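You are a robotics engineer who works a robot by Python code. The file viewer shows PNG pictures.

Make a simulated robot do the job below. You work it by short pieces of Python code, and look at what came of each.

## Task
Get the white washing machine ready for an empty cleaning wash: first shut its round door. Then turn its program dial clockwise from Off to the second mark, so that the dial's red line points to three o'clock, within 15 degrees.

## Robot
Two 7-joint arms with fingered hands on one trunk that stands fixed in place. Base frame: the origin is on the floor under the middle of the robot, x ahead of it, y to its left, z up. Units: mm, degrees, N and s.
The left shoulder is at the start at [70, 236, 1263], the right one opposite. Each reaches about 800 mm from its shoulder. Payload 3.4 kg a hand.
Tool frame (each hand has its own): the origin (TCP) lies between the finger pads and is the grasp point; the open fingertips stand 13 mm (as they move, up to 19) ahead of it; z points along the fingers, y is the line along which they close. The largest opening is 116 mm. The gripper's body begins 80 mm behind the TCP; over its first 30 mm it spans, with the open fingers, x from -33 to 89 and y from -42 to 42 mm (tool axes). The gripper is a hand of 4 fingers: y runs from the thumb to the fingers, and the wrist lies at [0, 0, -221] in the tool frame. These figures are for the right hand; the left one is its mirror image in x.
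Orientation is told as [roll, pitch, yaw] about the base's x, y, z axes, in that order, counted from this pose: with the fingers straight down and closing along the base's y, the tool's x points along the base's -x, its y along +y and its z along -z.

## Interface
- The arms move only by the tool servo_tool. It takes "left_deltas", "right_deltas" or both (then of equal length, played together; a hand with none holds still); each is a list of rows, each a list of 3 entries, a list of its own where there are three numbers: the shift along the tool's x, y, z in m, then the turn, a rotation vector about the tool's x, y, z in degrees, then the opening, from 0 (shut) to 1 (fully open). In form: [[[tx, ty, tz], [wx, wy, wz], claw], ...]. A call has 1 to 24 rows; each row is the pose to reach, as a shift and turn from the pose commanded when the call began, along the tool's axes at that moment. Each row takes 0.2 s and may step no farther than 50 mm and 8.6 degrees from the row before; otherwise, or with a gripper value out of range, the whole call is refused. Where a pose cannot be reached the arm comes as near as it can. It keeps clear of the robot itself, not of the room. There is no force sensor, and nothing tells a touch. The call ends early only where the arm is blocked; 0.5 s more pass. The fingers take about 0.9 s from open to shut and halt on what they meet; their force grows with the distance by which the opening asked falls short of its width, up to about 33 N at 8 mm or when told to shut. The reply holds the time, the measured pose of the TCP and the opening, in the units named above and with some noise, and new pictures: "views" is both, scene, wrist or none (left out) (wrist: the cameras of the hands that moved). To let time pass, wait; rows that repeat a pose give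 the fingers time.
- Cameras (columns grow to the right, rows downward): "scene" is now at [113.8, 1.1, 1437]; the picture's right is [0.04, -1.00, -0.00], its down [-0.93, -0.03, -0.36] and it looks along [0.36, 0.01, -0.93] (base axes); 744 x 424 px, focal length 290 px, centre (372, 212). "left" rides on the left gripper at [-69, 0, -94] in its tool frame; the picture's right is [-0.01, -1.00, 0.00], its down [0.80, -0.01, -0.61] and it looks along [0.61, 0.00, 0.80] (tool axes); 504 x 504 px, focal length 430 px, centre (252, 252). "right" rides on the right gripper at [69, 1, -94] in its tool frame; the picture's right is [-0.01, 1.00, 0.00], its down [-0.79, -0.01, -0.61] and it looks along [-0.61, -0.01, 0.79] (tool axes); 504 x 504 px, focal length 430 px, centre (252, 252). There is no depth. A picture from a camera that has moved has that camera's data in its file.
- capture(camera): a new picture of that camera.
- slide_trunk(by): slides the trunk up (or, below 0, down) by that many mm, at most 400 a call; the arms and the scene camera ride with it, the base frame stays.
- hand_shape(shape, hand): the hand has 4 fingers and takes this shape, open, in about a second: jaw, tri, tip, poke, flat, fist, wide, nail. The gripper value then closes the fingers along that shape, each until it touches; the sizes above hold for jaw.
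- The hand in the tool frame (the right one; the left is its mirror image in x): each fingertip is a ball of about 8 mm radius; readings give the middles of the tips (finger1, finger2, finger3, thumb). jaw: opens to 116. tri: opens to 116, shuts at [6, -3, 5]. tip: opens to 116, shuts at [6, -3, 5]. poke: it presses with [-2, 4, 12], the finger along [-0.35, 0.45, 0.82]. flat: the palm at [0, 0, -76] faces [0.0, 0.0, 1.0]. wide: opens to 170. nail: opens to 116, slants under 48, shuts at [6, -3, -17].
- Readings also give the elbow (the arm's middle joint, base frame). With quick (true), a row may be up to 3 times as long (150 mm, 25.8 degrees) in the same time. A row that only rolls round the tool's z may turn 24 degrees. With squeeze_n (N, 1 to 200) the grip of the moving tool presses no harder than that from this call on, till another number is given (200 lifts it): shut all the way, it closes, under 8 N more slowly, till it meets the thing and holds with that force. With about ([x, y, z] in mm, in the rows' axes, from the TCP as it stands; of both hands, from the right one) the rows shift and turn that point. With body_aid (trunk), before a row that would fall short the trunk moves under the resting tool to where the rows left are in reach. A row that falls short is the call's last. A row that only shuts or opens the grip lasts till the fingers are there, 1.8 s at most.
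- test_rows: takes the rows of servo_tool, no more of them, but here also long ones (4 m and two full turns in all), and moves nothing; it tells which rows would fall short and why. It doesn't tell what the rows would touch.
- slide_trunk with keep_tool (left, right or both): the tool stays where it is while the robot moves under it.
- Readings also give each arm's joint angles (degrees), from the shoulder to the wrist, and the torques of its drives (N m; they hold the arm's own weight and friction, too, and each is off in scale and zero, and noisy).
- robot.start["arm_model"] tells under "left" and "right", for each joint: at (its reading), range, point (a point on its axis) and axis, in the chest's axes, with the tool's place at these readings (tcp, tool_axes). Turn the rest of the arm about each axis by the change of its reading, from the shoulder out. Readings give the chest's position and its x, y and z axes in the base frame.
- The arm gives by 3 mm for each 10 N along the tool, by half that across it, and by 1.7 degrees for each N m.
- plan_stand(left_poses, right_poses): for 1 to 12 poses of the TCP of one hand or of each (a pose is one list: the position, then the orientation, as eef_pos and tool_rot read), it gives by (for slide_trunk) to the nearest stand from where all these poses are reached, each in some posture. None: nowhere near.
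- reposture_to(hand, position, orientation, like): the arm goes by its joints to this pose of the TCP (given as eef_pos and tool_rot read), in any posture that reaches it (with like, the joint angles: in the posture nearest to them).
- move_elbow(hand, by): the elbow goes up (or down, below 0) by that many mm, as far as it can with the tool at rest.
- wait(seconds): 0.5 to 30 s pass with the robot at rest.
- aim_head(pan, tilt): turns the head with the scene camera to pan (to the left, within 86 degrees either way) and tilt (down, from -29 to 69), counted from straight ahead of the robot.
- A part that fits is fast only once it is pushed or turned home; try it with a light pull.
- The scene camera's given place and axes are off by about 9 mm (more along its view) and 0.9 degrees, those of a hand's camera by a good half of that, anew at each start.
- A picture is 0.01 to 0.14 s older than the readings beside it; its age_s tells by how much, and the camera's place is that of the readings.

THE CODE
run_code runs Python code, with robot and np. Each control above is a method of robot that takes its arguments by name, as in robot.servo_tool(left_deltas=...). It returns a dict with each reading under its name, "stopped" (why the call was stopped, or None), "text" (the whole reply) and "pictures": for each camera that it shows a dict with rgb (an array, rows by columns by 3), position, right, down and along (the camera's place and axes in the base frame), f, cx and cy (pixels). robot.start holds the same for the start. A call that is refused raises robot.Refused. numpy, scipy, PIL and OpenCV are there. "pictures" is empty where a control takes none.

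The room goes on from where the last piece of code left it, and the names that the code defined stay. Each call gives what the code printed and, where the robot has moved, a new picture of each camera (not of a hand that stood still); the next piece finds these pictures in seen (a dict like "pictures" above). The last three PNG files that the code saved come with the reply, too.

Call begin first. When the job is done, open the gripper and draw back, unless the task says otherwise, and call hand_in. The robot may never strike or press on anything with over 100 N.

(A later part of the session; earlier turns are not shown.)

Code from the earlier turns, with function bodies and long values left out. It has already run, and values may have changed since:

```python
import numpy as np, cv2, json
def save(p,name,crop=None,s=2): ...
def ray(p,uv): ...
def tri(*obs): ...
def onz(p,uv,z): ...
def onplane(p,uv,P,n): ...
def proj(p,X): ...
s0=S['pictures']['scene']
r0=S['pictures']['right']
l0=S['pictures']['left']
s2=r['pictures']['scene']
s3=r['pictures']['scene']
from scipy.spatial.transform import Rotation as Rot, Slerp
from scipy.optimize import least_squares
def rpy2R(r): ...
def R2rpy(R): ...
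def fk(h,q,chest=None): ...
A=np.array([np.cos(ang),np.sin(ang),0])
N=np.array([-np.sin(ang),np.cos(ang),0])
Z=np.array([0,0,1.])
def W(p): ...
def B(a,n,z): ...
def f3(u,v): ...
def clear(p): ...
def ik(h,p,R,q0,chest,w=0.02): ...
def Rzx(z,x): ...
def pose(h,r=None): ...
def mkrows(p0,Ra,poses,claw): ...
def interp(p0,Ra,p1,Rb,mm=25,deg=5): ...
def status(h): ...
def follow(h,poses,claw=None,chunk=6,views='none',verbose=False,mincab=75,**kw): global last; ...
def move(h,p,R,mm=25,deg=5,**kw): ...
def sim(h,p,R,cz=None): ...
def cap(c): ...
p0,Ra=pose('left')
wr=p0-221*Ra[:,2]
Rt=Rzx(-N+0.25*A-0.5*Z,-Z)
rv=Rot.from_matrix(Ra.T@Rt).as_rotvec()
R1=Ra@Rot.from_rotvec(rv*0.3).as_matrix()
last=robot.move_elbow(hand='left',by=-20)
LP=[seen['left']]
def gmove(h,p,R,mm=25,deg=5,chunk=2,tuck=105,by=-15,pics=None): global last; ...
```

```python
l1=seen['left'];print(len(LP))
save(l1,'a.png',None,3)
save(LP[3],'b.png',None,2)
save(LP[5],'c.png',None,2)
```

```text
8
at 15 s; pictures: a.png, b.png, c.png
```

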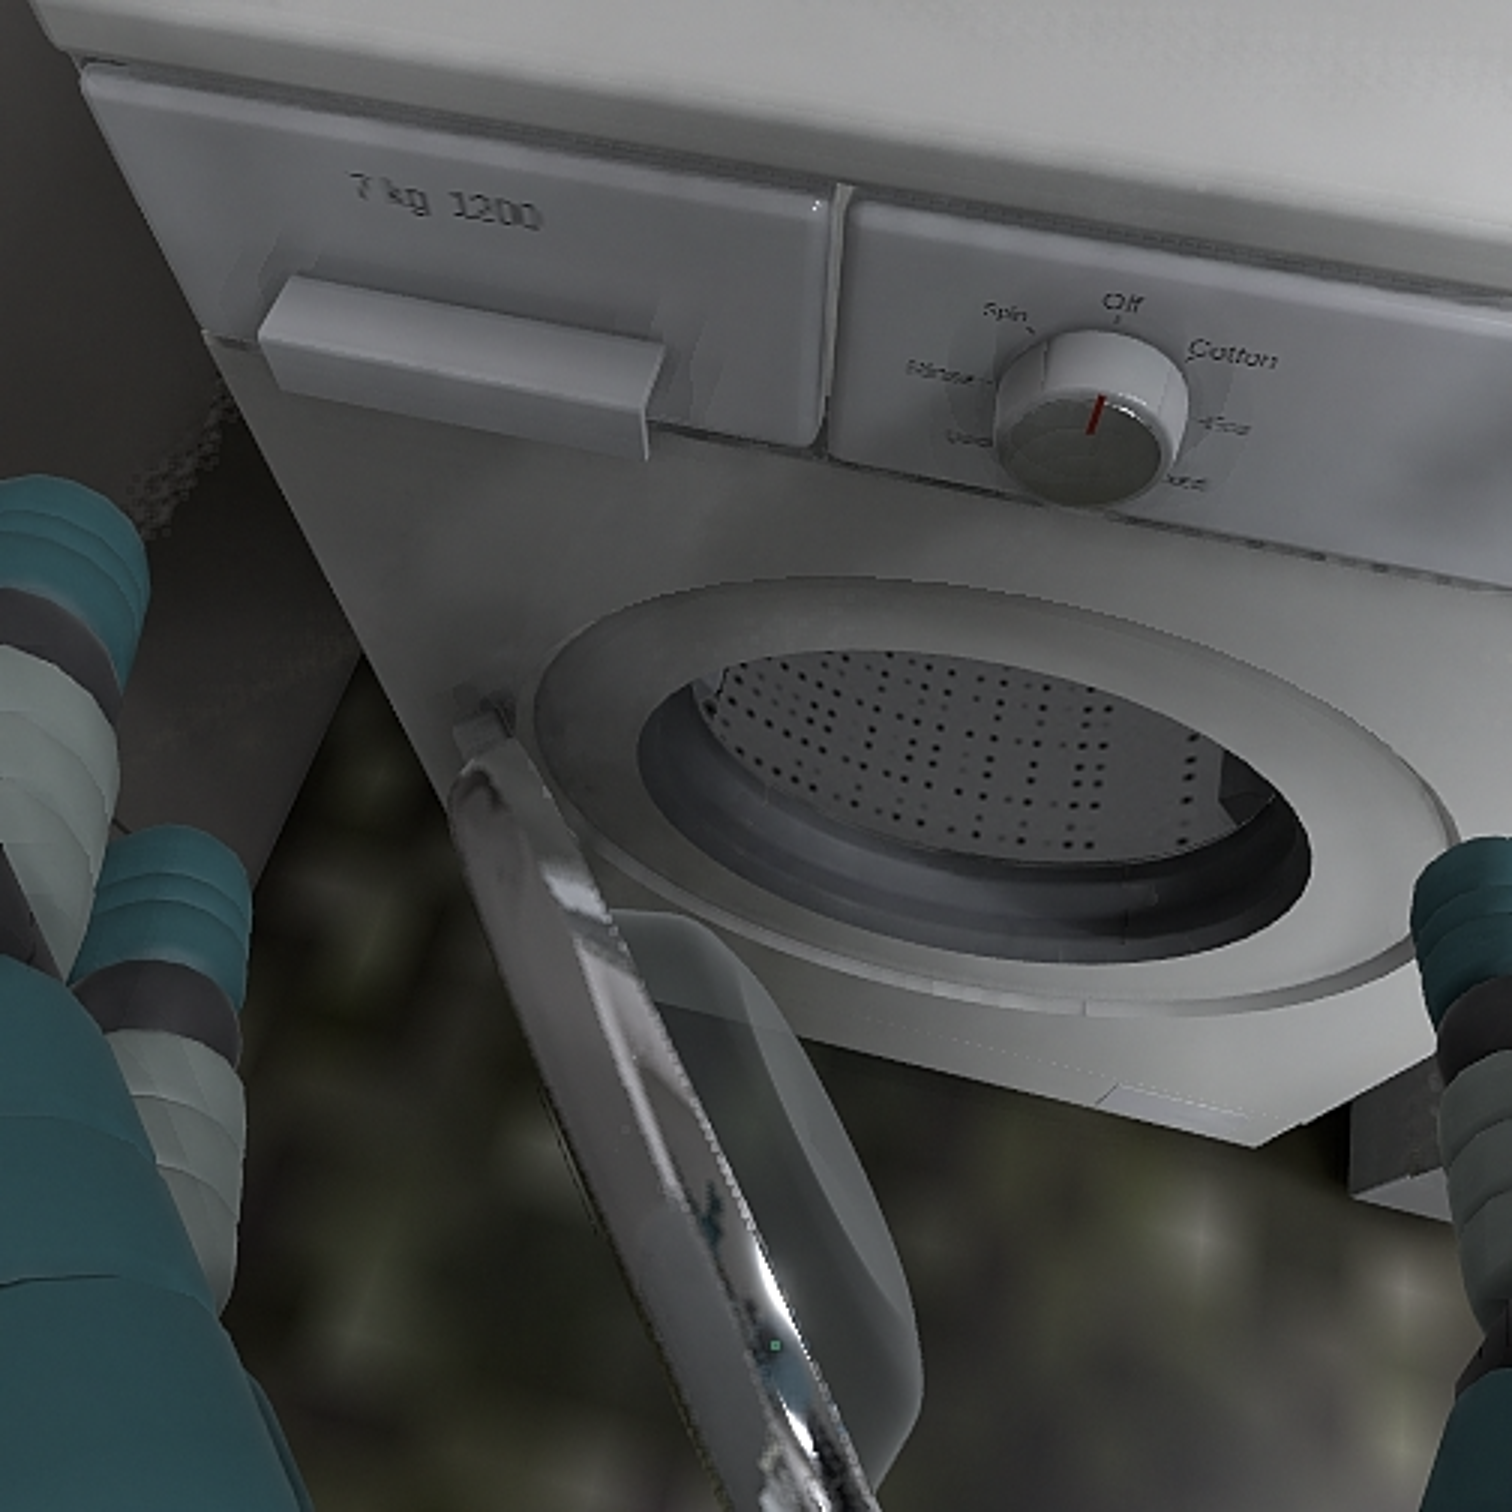

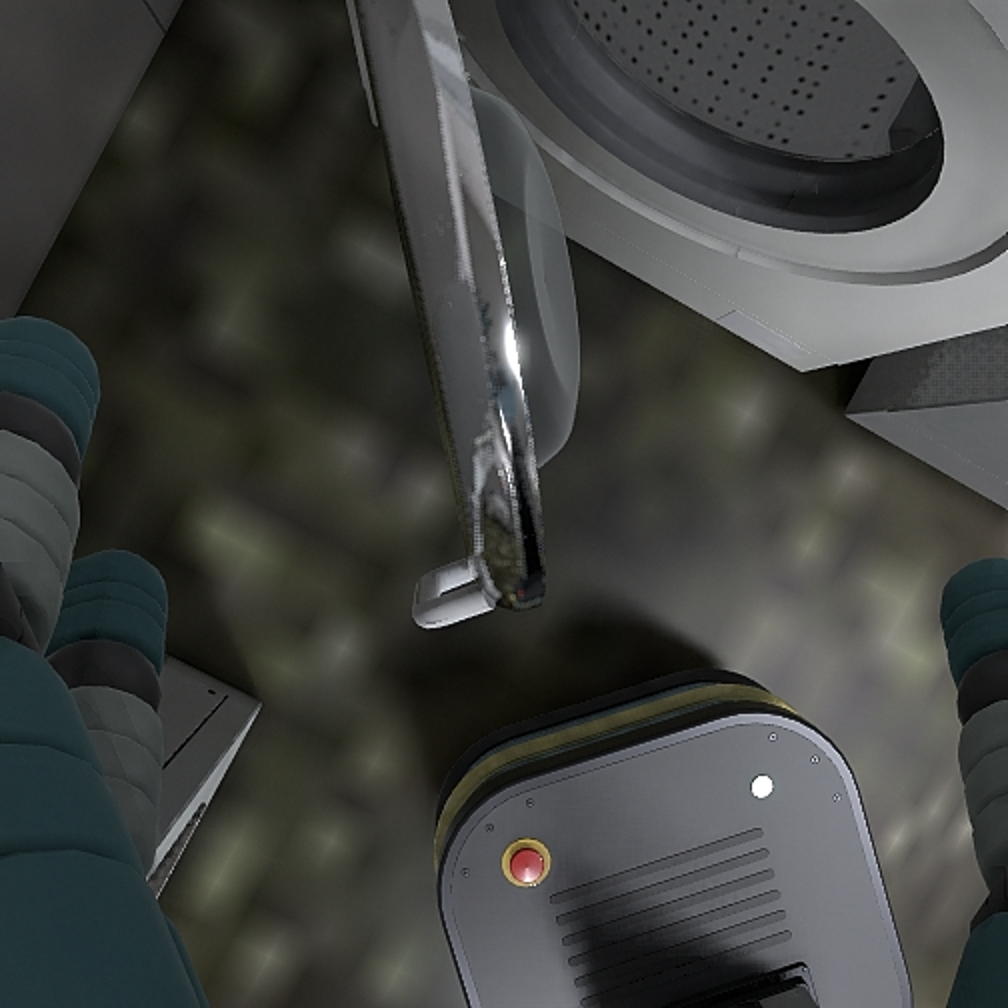

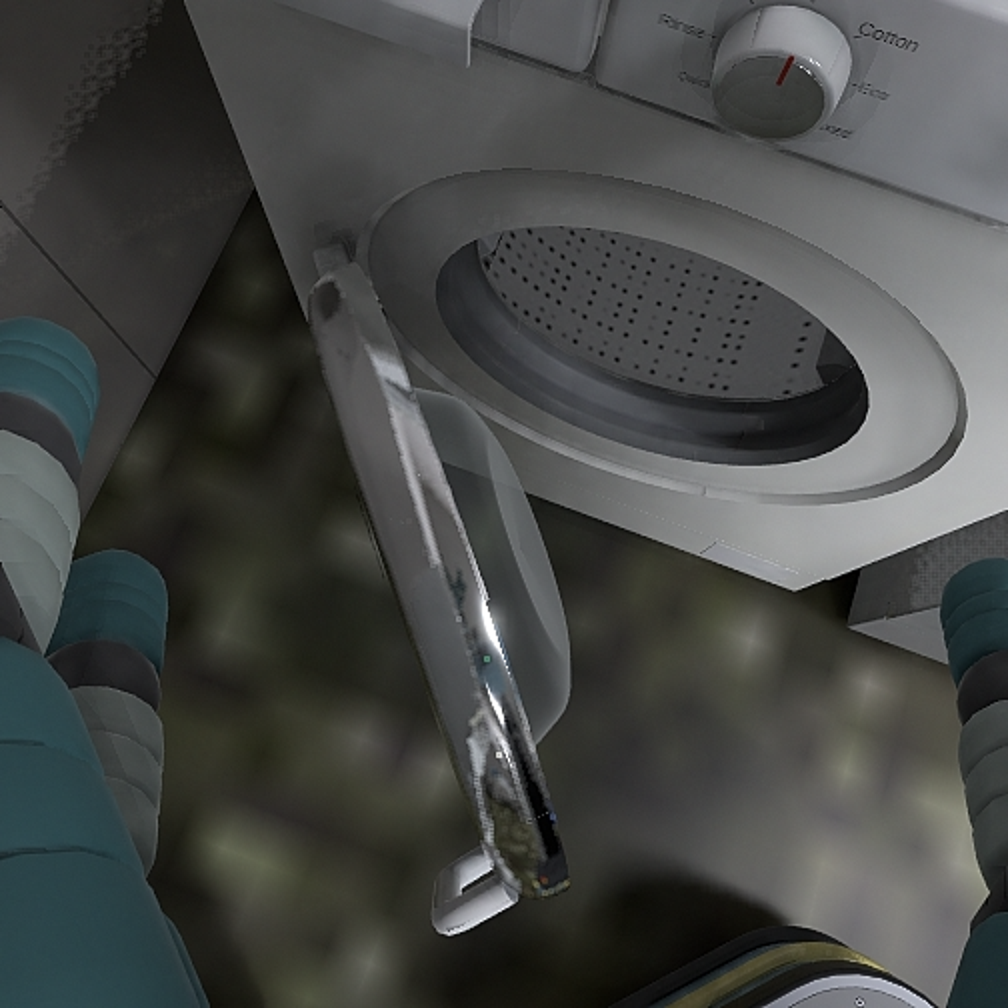

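```python
def T(nm,*obs):
    x,e=tri(*obs);print(nm,x.round(1),'W',W(x).round(1),e);return x
d3=lambda u,v:(u/3,v/3); d2=lambda u,v:(u/2,v/2)
T('br',(l1,d3(1256,1146)),(LP[3],d2(803,371)),(LP[5],d2(795,590)),(r0,(207,47)))
T('br s',(l1,d3(1256,1146)),(r0,(207,47)),(s0,(451.75,237.5)))
T('dryer',(l1,d3(1350,1197)),(LP[3],d2(846,414)),(r0,(186,11)))
T('red top',(l1,d3(1102,397)),(r0,d2(800,877)),(LP[5],d2(791,57)))
T('red bot',(l1,d3(1092,433)),(r0,d2(792,853)),(LP[5],d2(781,85)))
T('Off',(l1,d3(1123,303)),(r0,d2(772,918)))
T('Cotton',(l1,d3(1233,355)),(r0,d2(727,873)))
T('Eco',(l1,d3(1230,427)),(r0,d2(708,818)))
T('drawer',(l1,d3(640,410)),(s3,f3(443,355)))
T('drawer2',(l1,d3(259,335)),(s3,f3(300,270)))
T('tl',(l1,d3(50,45)),(s3,f3(266,125)))
T('slot top',(l1,d3(845,185)),(s3,f3(533,290)))
T('slot bot',(l1,d3(822,452)),(s3,f3(526,405)))
T('ring mark',(l1,d3(1085,1008)),(r0,d2(541,288)),(LP[3],d2(739,253)))
T('hinge',(l1,d3(480,730)),(r0,d2(838,660)))
T('cab',(l0,(143,43)),(LP[3],d2(262,705)),(s0,(297,273)),(s2,d2(678,703)))
```

```text
br [ 501.5 -349.3  104.3] W [ -0.8  18.5 104.3] [8.7, 3.7, 6.4, 18.5]
br s [ 506.3 -354.1  111.7] W [ -0.7  11.8 111.7] [17.2, 10.4, 7.8]
dryer [ 441.3 -386.2  102.5] W [-69.5  34.4 102.5] [11.5, 5.0, 15.9]
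red top [ 693.5 -136.2  811.4] W [285.6  35.9 811.4] [4.8, 7.8, 3.0]
red bot [ 692.4 -136.3  799.5] W [284.7  36.6 799.5] [5.1, 8.7, 3.5]
Off [ 707.6 -150.6  824.8] W [285.5  15.7 824.8] [5.8, 5.8]
Cotton [ 686.1 -172.   815.1] W [255.2  15.6 815.1] [6.1, 6.1]
Eco [ 680.4 -176.5  791.4] W [248.   16.3 791.4] [6.1, 6.1]
drawer [778.9 -49.2 786. ] W [407.4  38.1 786. ] [12.2, 12.2]
drawer2 [870.7  33.4 777. ] W [530.8  32.7 777. ] [12.0, 12.0]
tl [1087.    49.9  736.1] W [ 696.7 -107.1  736.1] [6.6, 6.6]
slot top [ 772.7 -105.6  839.2] W [363.5   2.3 839.2] [11.1, 11.1]
slot bot [758.5 -98.9 759.2] W [358.1  17.  759.2] [12.5, 12.5]
ring mark [ 626.3 -233.3  297.4] W [169.6  13.8 297.4] [8.1, 12.1, 4.2]
hinge [858.5  11.  527.2] W [506.5  25.3 527.2] [12.1, 12.1]
cab [318.  349.2 114.7] W [358.  645.3 114.7] [4.9, 7.3, 1.3, 12.9]
at 15 s; pictures: none, as the robot has not moved
```

```python
for q in ([0,15,0,130,0,0,0],[0,15,0,135,-90,0,90],[0,12,10,135,-90,20,90],[-10,15,0,135,-90,0,130],[0,15,-10,135,-90,-30,90],[0,15,-10,135,-90,30,0]):
    p,R,pts=fk('right',q)
    print(q,'tcp',p.round(0),W(p).round(0),'z',R[:,2].round(2),'x',R[:,0].round(2),'el',pts[3].round(0),W(pts[3]).round(0),'wr',pts[5].round(0),W(pts[5]).round(0))
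r=robot.aim_head(pan=-70,tilt=55); s4=r['pictures']['scene']; save(s4,'a.png')
r=robot.aim_head(pan=75,tilt=50); s5=r['pictures']['scene']; save(s5,'b.png')
last=robot.aim_head(pan=-5,tilt=55)
```

```text
[0, 15, 0, 130, 0, 0, 0] tcp [ 518. -226. 1305.] [  98.   95. 1305.] z [0.76 0.17 0.62] x [ 0.    0.97 -0.26] el [  99. -307. 1000.] [-259.  331. 1000.] wr [ 349. -263. 1167.] [ -49.  187. 1167.]
[0, 15, 0, 135, -90, 0, 90] tcp [ 489. -216. 1339.] [  84.  122. 1339.] z [0.71 0.18 0.68] x [ 0.    0.97 -0.26] el [  99. -307. 1000.] [-259.  331. 1000.] wr [ 333. -257. 1188.] [ -56.  202. 1188.]
[0, 12, 10, 135, -90, 20, 90] tcp [ 487. -219. 1330.] [  80.  122. 1330.] z [0.71 0.36 0.61] x [-0.07  0.9  -0.44] el [  98. -298.  997.] [-253.  337.  997.] wr [ 329. -298. 1196.] [ -88.  176. 1196.]
[-10, 15, 0, 135, -90, 0, 130] tcp [ 496. -216. 1265.] [  89.  117. 1265.] z [0.81 0.18 0.55] x [-0.41  0.86  0.31] el [  52. -307.  998.] [-292.  363.  998.] wr [ 316. -257. 1143.] [ -68.  214. 1143.]
[0, 15, -10, 135, -90, -30, 90] tcp [ 482. -260. 1329.] [  48.   96. 1329.] z [ 0.69 -0.21  0.69] x [0.2  0.97 0.1 ] el [  98. -303.  998.] [-256.  334.  998.] wr [ 329. -213. 1176.] [ -28.  237. 1176.]
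[0, 15, -10, 135, -90, 30, 0] tcp [ 443.  -50. 1273.] [ 168.  273. 1273.] z [0.52 0.74 0.44] x [ 0.7  -0.06 -0.71] el [  98. -303.  998.] [-256.  334.  998.] wr [ 329. -213. 1176.] [ -28.  237. 1176.]
at 21 s; pictures: scene, a.png, b.png
```

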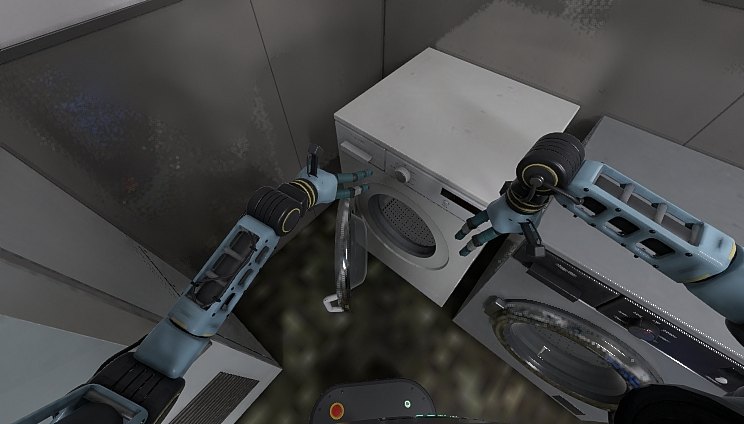

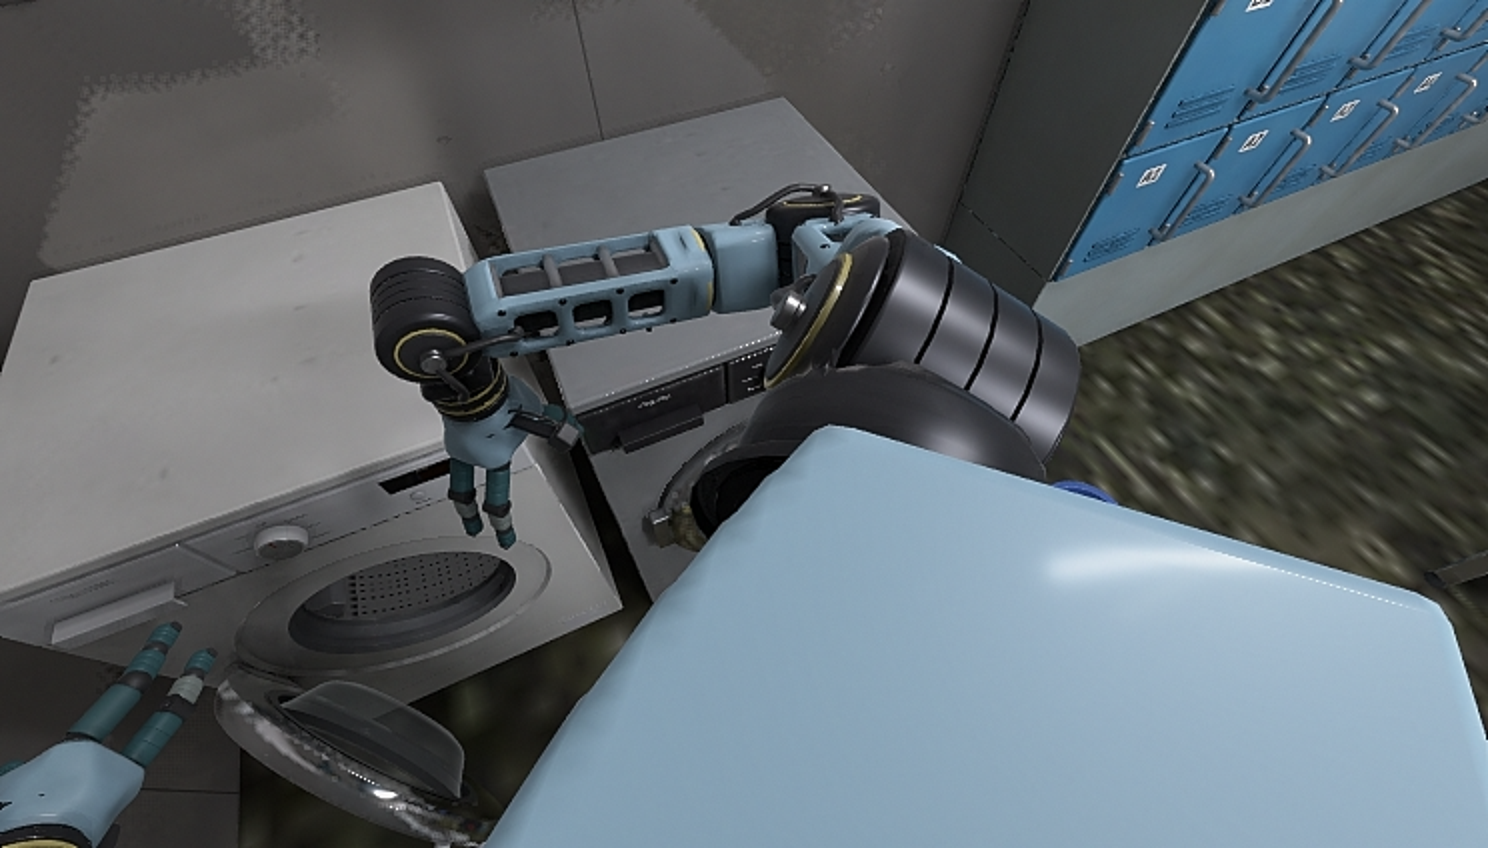

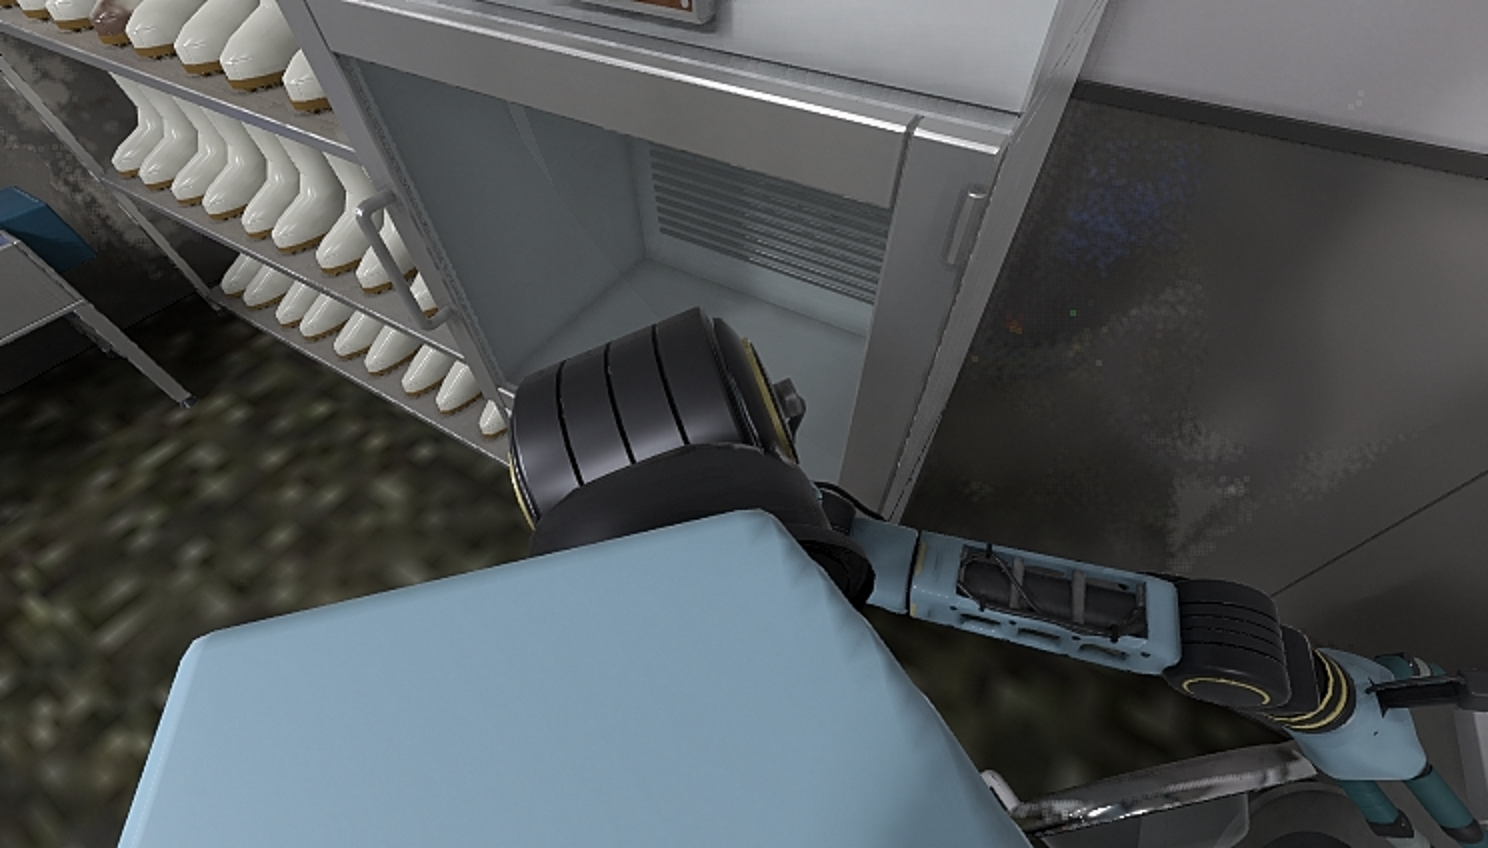

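```python
qR=np.array(last['right_joint angles'])
zt=np.array([0.78,0.22,0.55]);RtR=Rzx(zt,Z)
wr=np.array([290,-285,1175.]);ptR=wr+221*RtR[:,2]
qt,e=ik('right',ptR,RtR,np.array([-10,18,0,135,-130,0,140.]),last['chest position'])
print(qt.round(0),e,ptR,W(ptR))
for t in np.linspace(0,1,9):
    q=qR+(qt-qR)*t;p,R,pts=fk('right',q);print(p.round(0),W(p).round(0),pts[3].round(0),W(pts[3]).round(0),pts[5].round(0))
```

```text
[-14.  27.   7. 142. -50.  -4. 172.] 0.019489490882940018 [ 465.999 -235.359 1299.102] [  53.813  124.672 1299.102]
[ 392. -272.  931.] [-25. 150. 931.] [ 153. -461. 1129.] [-328.  183. 1129.] [ 391. -272. 1153.]
[ 397. -184.  950.] [ 41. 210. 950.] [ 148. -451. 1110.] [-325.  194. 1110.] [ 381. -261. 1157.]
[ 400. -110.  995.] [ 94. 260. 995.] [ 139. -441. 1093.] [-323.  208. 1093.] [ 370. -254. 1161.]
[ 405.  -62. 1060.] [ 132.  291. 1060.] [ 128. -429. 1076.] [-323.  224. 1076.] [ 359. -251. 1165.]
[ 414.  -45. 1133.] [ 150.  297. 1133.] [ 114. -417. 1061.] [-325.  242. 1061.] [ 347. -253. 1169.]
[ 427.  -59. 1202.] [ 150.  277. 1202.] [  98. -405. 1048.] [-327.  262. 1048.] [ 334. -257. 1171.]
[ 443. -101. 1258.] [ 132.  237. 1258.] [  79. -391. 1036.] [-331.  284. 1036.] [ 321. -265. 1173.]
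[ 458. -163. 1291.] [  99.  182. 1291.] [  59. -378. 1028.] [-336.  308. 1028.] [ 306. -274. 1174.]
[ 466. -235. 1299.] [  54.  125. 1299.] [  38. -364. 1022.] [-341.  333. 1022.] [ 290. -285. 1175.]
at 21 s; pictures: none, as the robot has not moved
```

```python
qt2=qt.copy();qt2[6]=160;qt2[3]=138
ps=[]
off=pose('right')[0]-fk('right',qR)[0]
for t in np.linspace(0,1,29)[1:]:
    p,R,_=fk('right',qR+(qt2-qR)*t);ps.append((p+off,R))
follow('right',ps,chunk=4,verbose=True)
```

```text
right tcp [399.5, -173.8, 950.5] W [ 49.5 215.2 950.5] rot [23.4, -3.2, -3.7] gap 116.0 
   q [17.1, 53.7, -28.4, 122.4, -109.8, 82.9, 136.9] tq [6.42, 4.96, 4.91, 2.99, 0.07, -0.33, 0.08] 
   elbow [144.1, -445.8, 1107.2] [799. 310.] wrist [604. 331.] cz 1263.2 stopped None
right tcp [408.4, -96.6, 1004.8] W [ 110.   264.  1004.8] rot [46.5, -1.6, -10.8] gap 116.0 
   q [11.7, 47.0, -21.8, 124.4, -101.2, 70.3, 140.4] tq [6.12, 3.29, 4.82, 2.93, 0.34, -0.5, 0.01] 
   elbow [138.4, -428.5, 1079.9] [783. 302.] wrist [596. 338.] cz 1263.2 stopped None
right tcp [420.6, -57.5, 1078.5] W [ 146.1  283.4 1078.5] rot [69.2, 5.2, -18.0] gap 116.0 
   q [5.2, 39.9, -14.0, 126.9, -92.3, 58.0, 143.6] tq [6.12, 2.86, 3.7, 3.51, 0.47, -0.51, 0.0] 
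   elbow [116.9, -406.4, 1050.5] [767. 306.] wrist [597. 342.] cz 1263.2 stopped None
right tcp [437.2, -56.7, 1158.5] W [ 158.5  272.3 1158.5] rot [90.2, 16.5, -22.8] gap 116.0 
   q [-0.1, 31.1, -6.7, 129.7, -85.1, 47.6, 148.7] tq [5.56, 2.17, 3.14, 4.0, 0.49, -0.65, -0.02] 
   elbow [97.0, -373.5, 1026.8] [740. 325.] wrist [601. 346.] cz 1263.2 stopped None
right tcp [459.5, -94.2, 1223.0] W [ 148.1  229.9 1223. ] rot [109.4, 30.7, -25.4] gap 116.0 
   q [-4.3, 22.2, -0.6, 132.7, -82.9, 36.7, 158.2] tq [4.46, 1.39, 2.4, 4.24, 0.37, -0.56, 0.01] 
   elbow [80.9, -339.0, 1008.8] [712. 349.] wrist [605. 350.] cz 1263.4 stopped None
right tcp [478.1, -166.3, 1265.0] W [ 110.8  165.4 1265. ] rot [132.2, 45.2, -20.9] gap 116.0 
   q [-7.8, 15.9, 5.6, 135.4, -82.2, 24.4, 171.4] tq [3.99, 1.49, 1.54, 4.73, 0.18, -0.43, 0.05] 
   elbow [67.6, -315.0, 999.7] [693. 371.] wrist [620. 352.] cz 1263.9 stopped None
right tcp [490.2, -251.7, 1265.0] W [  59.6   96.1 1265. ] rot [161.9, 57.7, -7.9] gap 116.0 
   q [-14.5, 26.8, 6.6, 137.4, -64.7, -3.9, 173.7] tq [3.51, 2.88, 2.56, 4.53, -0.09, -0.1, -0.01] 
   elbow [38.5, -361.7, 1022.2] [747. 367.] wrist [631. 347.] cz 1264.0 stopped None
at 31 s; pictures: scene, right
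```

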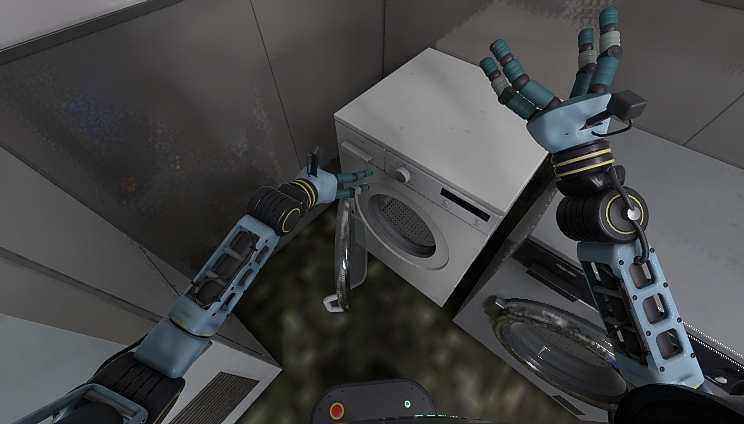

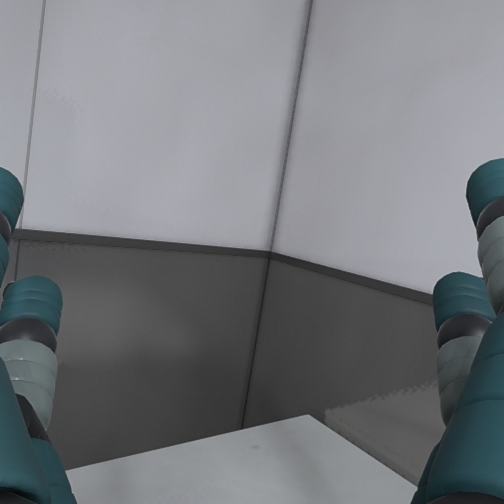

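```python
p0,Ra=pose('right');wr=p0-221*Ra[:,2]
ax=np.cross(Ra[:,2],Z);ax/=np.linalg.norm(ax)
R1=Rot.from_rotvec(ax*np.radians(32)).as_matrix()@Ra
move('right',wr+[0,0,15]+221*R1[:,2],R1,chunk=4)
s6=cap('scene')
# door model
HA,HN=512.,28.
def door_pt(th,r,t,z):
    th=np.radians(th);e=-A*np.cos(th)+N*np.sin(th);m=A*np.sin(th)+N*np.cos(th)
    return B(HA,HN,z)+r*e+t*m,e,m
for cz in (950,880,800):
  ch=[2.4,-1.3,cz];q=np.array([30,10,-30,80,18,-37,95.])
  for th in (62,50,35,20,10,0):
    p,e,m=door_pt(th,370,30,590)
    d=(-m*0.5-N*0.5)+0.0*A-0.45*Z
    R=Rzx(d,-Z)
    q,er=ik('left',p-13*R[:,2],R,q,ch);pts=fk('left',q,ch)[2]
    print(cz,th,p.round(0),q.round(0),round(er,1),'el',pts[3].round(0),np.round(clear(pts[3])),'wr',pts[5].round(0),np.round(clear(pts[5])))
```

```text
right tcp [407.4, -269.5, 1366.9] W [ -11.9  141.4 1366.9] rot [174.2, 26.7, 0.7] gap 116.0 
   q [-3.9, -9.6, 15.7, 138.4, -43.9, 30.6, 141.8] tq [4.74, -0.77, -0.74, 3.94, 0.15, 0.21, -0.02] 
   elbow [76.7, -197.6, 991.5] [580. 442.] wrist [629. 360.] cz 1262.7 stopped None
950 62 [517. 157. 590.] [ 15.  20.  -1.  77.  81. -83.   7.] 0.0 el [165. 330. 710.] [102. 739.] wr [468. 358. 699.] [103. 547.]
950 50 [495.  82. 590.] [  5.  13.  -4.  93.  73. -72.  17.] 0.0 el [121. 297. 687.] [156. 746.] wr [425. 280. 694.] [129. 521.]
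950 35 [491. -15. 590.] [ -0.   2. -12.  99.  56. -59.  27.] 0.0 el [ 97. 239. 676.] [214. 722.] wr [395. 174. 690.] [189. 467.]
950 20 [ 511. -109.  590.] [  1. -13. -19.  90.  37. -47.  35.] 0.0 el [103. 167. 686.] [260. 666.] wr [391.  66. 688.] [286. 393.]
950 10 [ 539. -168.  590.] [  6. -23. -19.  77.  26. -38.  39.] 0.0 el [125. 121. 706.] [279. 618.] wr [403.  -3. 687.] [356. 335.]
950 0 [ 576. -221.  590.] [ 23. -23. -30.  55.  14. -22.  67.] 0.0 el [187. 115. 733.] [249. 570.] wr [426. -69. 686.] [426. 272.]
880 62 [517. 157. 590.] [ 16.  24.  -0.  88.  83. -86.  19.] 0.0 el [168. 345. 648.] [ 89. 747.] wr [468. 358. 699.] [103. 547.]
880 50 [495.  82. 590.] [  7.  17.  -4. 103.  73. -75.  30.] 0.0 el [131. 313. 623.] [138. 751.] wr [425. 280. 694.] [129. 521.]
880 35 [491. -15. 590.] [  3.   6. -14. 109.  53. -64.  41.] 0.0 el [112. 255. 609.] [192. 723.] wr [395. 174. 690.] [189. 467.]
880 20 [ 511. -109.  590.] [  5.  -9. -23. 101.  31. -55.  50.] 0.0 el [118. 181. 615.] [240. 666.] wr [391.  66. 688.] [286. 393.]
880 10 [ 539. -168.  590.] [  9. -20. -25.  89.  18. -47.  56.] 0.0 el [134. 132. 634.] [265. 619.] wr [403.  -3. 687.] [356. 335.]
880 0 [ 576. -221.  590.] [ 22. -23. -31.  70.   7. -35.  75.] 0.0 el [184. 115. 661.] [252. 572.] wr [426. -69. 686.] [426. 272.]
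800 62 [517. 157. 590.] [ 21.  26.   1.  96.  85. -90.  31.] 0.0 el [187. 356. 582.] [ 68. 742.] wr [468. 358. 699.] [103. 547.]
800 50 [495.  82. 590.] [ 13.  20.  -4. 111.  74. -80.  43.] 0.0 el [158. 327. 556.] [110. 742.] wr [425. 280. 694.] [129. 521.]
800 35 [491. -15. 590.] [ 11.   9. -16. 118.  52. -71.  56.] 0.0 el [148. 270. 539.] [156. 708.] wr [395. 174. 690.] [189. 467.]
800 20 [ 511. -109.  590.] [ 13.  -5. -28. 110.  29. -63.  66.] 0.0 el [157. 198. 542.] [200. 650.] wr [391.  66. 688.] [286. 393.]
800 10 [ 539. -168.  590.] [ 18. -15. -32.  97.  16. -57.  72.] 0.0 el [172. 150. 560.] [228. 606.] wr [403.  -3. 687.] [356. 335.]
800 0 [ 576. -221.  590.] [ 27. -23. -34.  79.   5. -48.  82.] 0.0 el [201. 114. 591.] [245. 560.] wr [426. -69. 686.] [426. 272.]
at 33 s; pictures: scene, right
```

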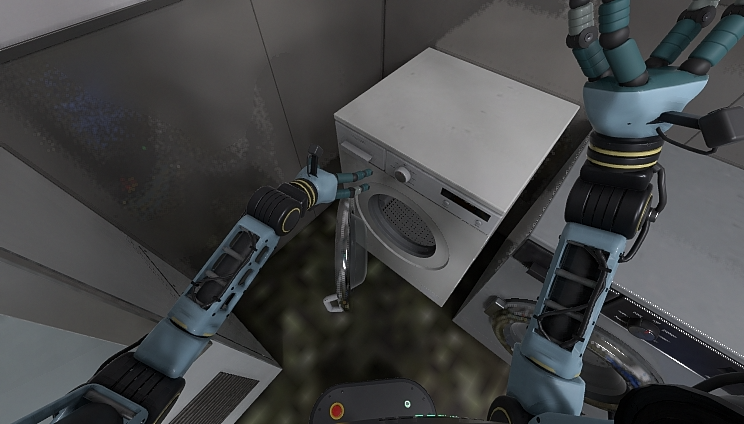

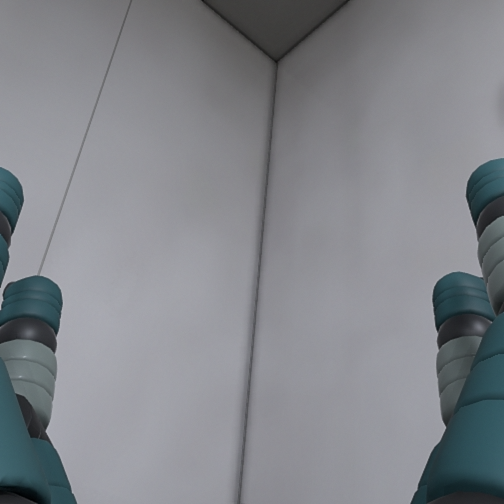

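```python
def trunk(by,step=50,keep='left',tuck=110):
    global last
    n=int(np.ceil(abs(by)/step))
    for i in range(n):
        if clear(last['left_elbow'])[0]<tuck:
            last=robot.move_elbow(hand='left',by=-15)
        last=robot.slide_trunk(by=by/n,keep_tool=keep) if keep else robot.slide_trunk(by=by/n)
        c=clear(last['left_elbow']);print(' cz',last['chest position'][2],'el',last['left_elbow'],np.round(c),last['left_eef_pos'],last['stopped'])
        if c[0]<80 or last['stopped']: print('HALT');break
    status('left');status('right')
gmove('left',[640,30,900],Rzx(-N+0.35*A-0.5*Z,-Z),pics=LP)
trunk(-150)
```

```text
el [178.4, 274.4, 1014.2] [131. 705.]
  el [188.3, 258.7, 1018.2] [135. 688.]
left tcp [640.0, 29.8, 899.9] W [363.8 191.8 899.9] rot [-0.8, -64.7, -25.6] gap 115.9 
   q [20.5, 7.8, -31.9, 77.5, 12.3, -26.5, 95.6] tq [5.5, -2.78, 4.18, 4.35, -0.03, 0.82, -0.16] 
   elbow [188.3, 258.7, 1018.2] [135. 688.] wrist [270. 403.] cz 1262.9 stopped None
 cz 1215.3 el [191.8, 266.6, 973.4] [127. 683.] [641.0, 29.9, 899.5] None
 cz 1165.6 el [203.2, 270.5, 928.4] [116. 672.] [641.0, 29.9, 899.3] None
 cz 1115.0 el [219.8, 271.3, 887.5] [104. 659.] [640.6, 29.1, 899.6] None
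left tcp [640.6, 29.1, 899.6] W [363.7 190.9 899.6] rot [-0.6, -64.7, -25.5] gap 115.9 
   q [27.7, 10.3, -30.0, 97.7, 14.6, -51.8, 99.8] tq [5.98, -2.2, 4.89, 3.46, -0.12, 0.94, -0.22] 
   elbow [219.8, 271.3, 887.5] [104. 659.] wrist [271. 402.] cz 1115.0 stopped None
right tcp [405.6, -269.0, 1216.8] W [ -12.8  143.  1216.8] rot [174.2, 26.7, 0.7] gap 116.0 
   q [-4.4, -9.3, 15.6, 138.3, -42.5, 30.7, 140.6] tq [4.38, -0.36, -0.31, 3.95, 0.2, 0.23, -0.01] 
   elbow [77.6, -199.5, 840.7] [582. 422.] wrist [630. 248.] cz 1115.0 stopped None
at 40 s; pictures: scene, right, left
```

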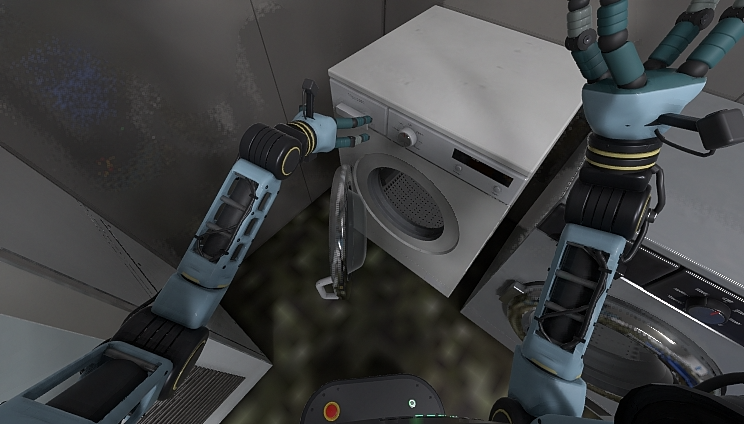

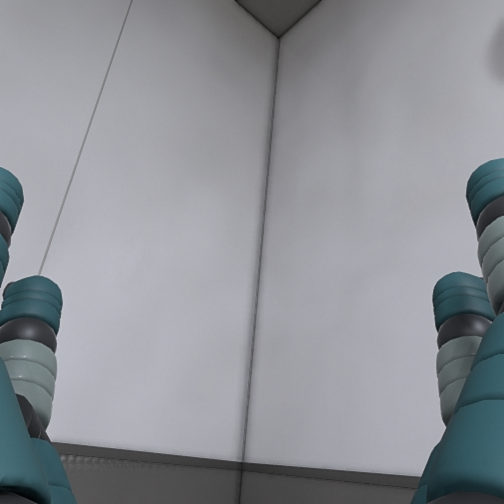

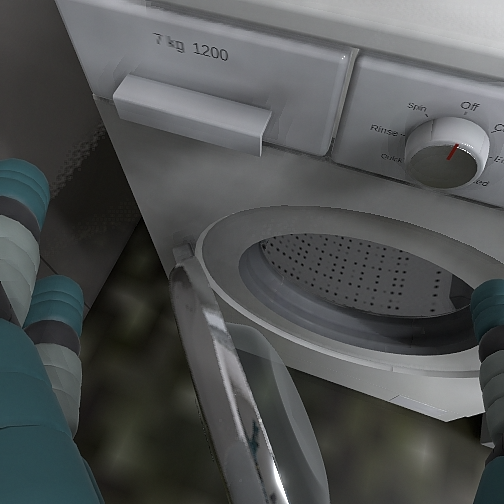

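```python
LP.append(seen['left']); s7=seen['scene']
LPs=[l0]+LP
sift=cv2.SIFT_create(contrastThreshold=0.015)
def feats(p):
    g=cv2.cvtColor(p['rgb'].astype(np.uint8),cv2.COLOR_RGB2GRAY)
    m=np.full(g.shape,255,np.uint8);m[150:,:60]=0;m[265:,:95]=0;m[440:,:115]=0;m[270:,462:]=0
    g=cv2.resize(g,None,fx=2,fy=2,interpolation=cv2.INTER_CUBIC);m=cv2.resize(m,None,fx=2,fy=2)
    k,d=sift.detectAndCompute(g,m);return (np.array([x.pt for x in k])+0.5)/2,d
def corr(p,x):
    Rc=np.c_[p['right'],p['down'],p['along']];u,_,vt=np.linalg.svd(Rc);Rc=u@vt
    R2=Rc@Rot.from_rotvec(np.radians(x[:3])).as_matrix()
    q=dict(p);q['position']=np.array(p['position'])+Rc@x[3:6];q['right'],q['down'],q['along']=R2.T;return q
def rays(p,uv):
    d=p['along'][None]+p['right'][None]*((uv[:,:1]-p['cx'])/p['f'])+p['down'][None]*((uv[:,1:]-p['cy'])/p['f'])
    return d/np.linalg.norm(d,axis=1,keepdims=True)
def epi(p,q,u,v):
    b=q['position']-p['position'];d1=rays(p,u);d2_=rays(q,v)
    n1=np.cross(b,d1);n2=np.cross(b,d2_)
    return (n1*d2_).sum(1)/np.sqrt((n1**2).sum(1)+(n2**2).sum(1))*p['f']
def calib(P,x0=np.zeros(6)):
    F=[feats(p) for p in P];M=[];bf=cv2.BFMatcher()
    for i in range(len(P)):
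        for j in range(i+1,len(P)):
            if np.linalg.norm(P[i]['position']-P[j]['position'])<12: continue
            ms=[a for a,b in bf.knnMatch(F[i][1],F[j][1],k=2) if a.distance<0.65*b.distance]
            if len(ms)<12: continue
            u=F[i][0][[m.queryIdx for m in ms]];v=F[j][0][[m.trainIdx for m in ms]]
            e=epi(corr(P[i],x0),corr(P[j],x0),u,v);k=np.abs(e)<8
            if k.sum()>10: M.append((i,j,u[k],v[k]))
    def f(x):
        C=[corr(p,x) for p in P]
        return np.concatenate([epi(C[i],C[j],u,v)/np.sqrt(max(1,len(u)/15)) for i,j,u,v in M]+[x[:3]/0.5*0.7,x[3:]/4*0.7])
    s=least_squares(f,x0,loss='soft_l1',f_scale=0.7)
    print(len(M),sum(len(m[2]) for m in M),'med',np.median(np.abs(f(np.zeros(6)))),np.median(np.abs(s.fun)),s.x,np.sqrt(np.diag(np.linalg.inv(s.jac.T@s.jac)))*0.7)
    return s.x
XL=calib(LPs)
save(LP[-1],'a.png',None,3)
save(s7,'b.png',(290,60,540,320),5)
```

```text
40 3856 med 0.2752709001270054 0.20230005624890757 [ 0.194 -1.011 -0.398 -3.006 -2.127  0.274] [0.133 0.063 0.056 3.273 0.647 1.618]
at 40 s; pictures: a.png, b.png
```

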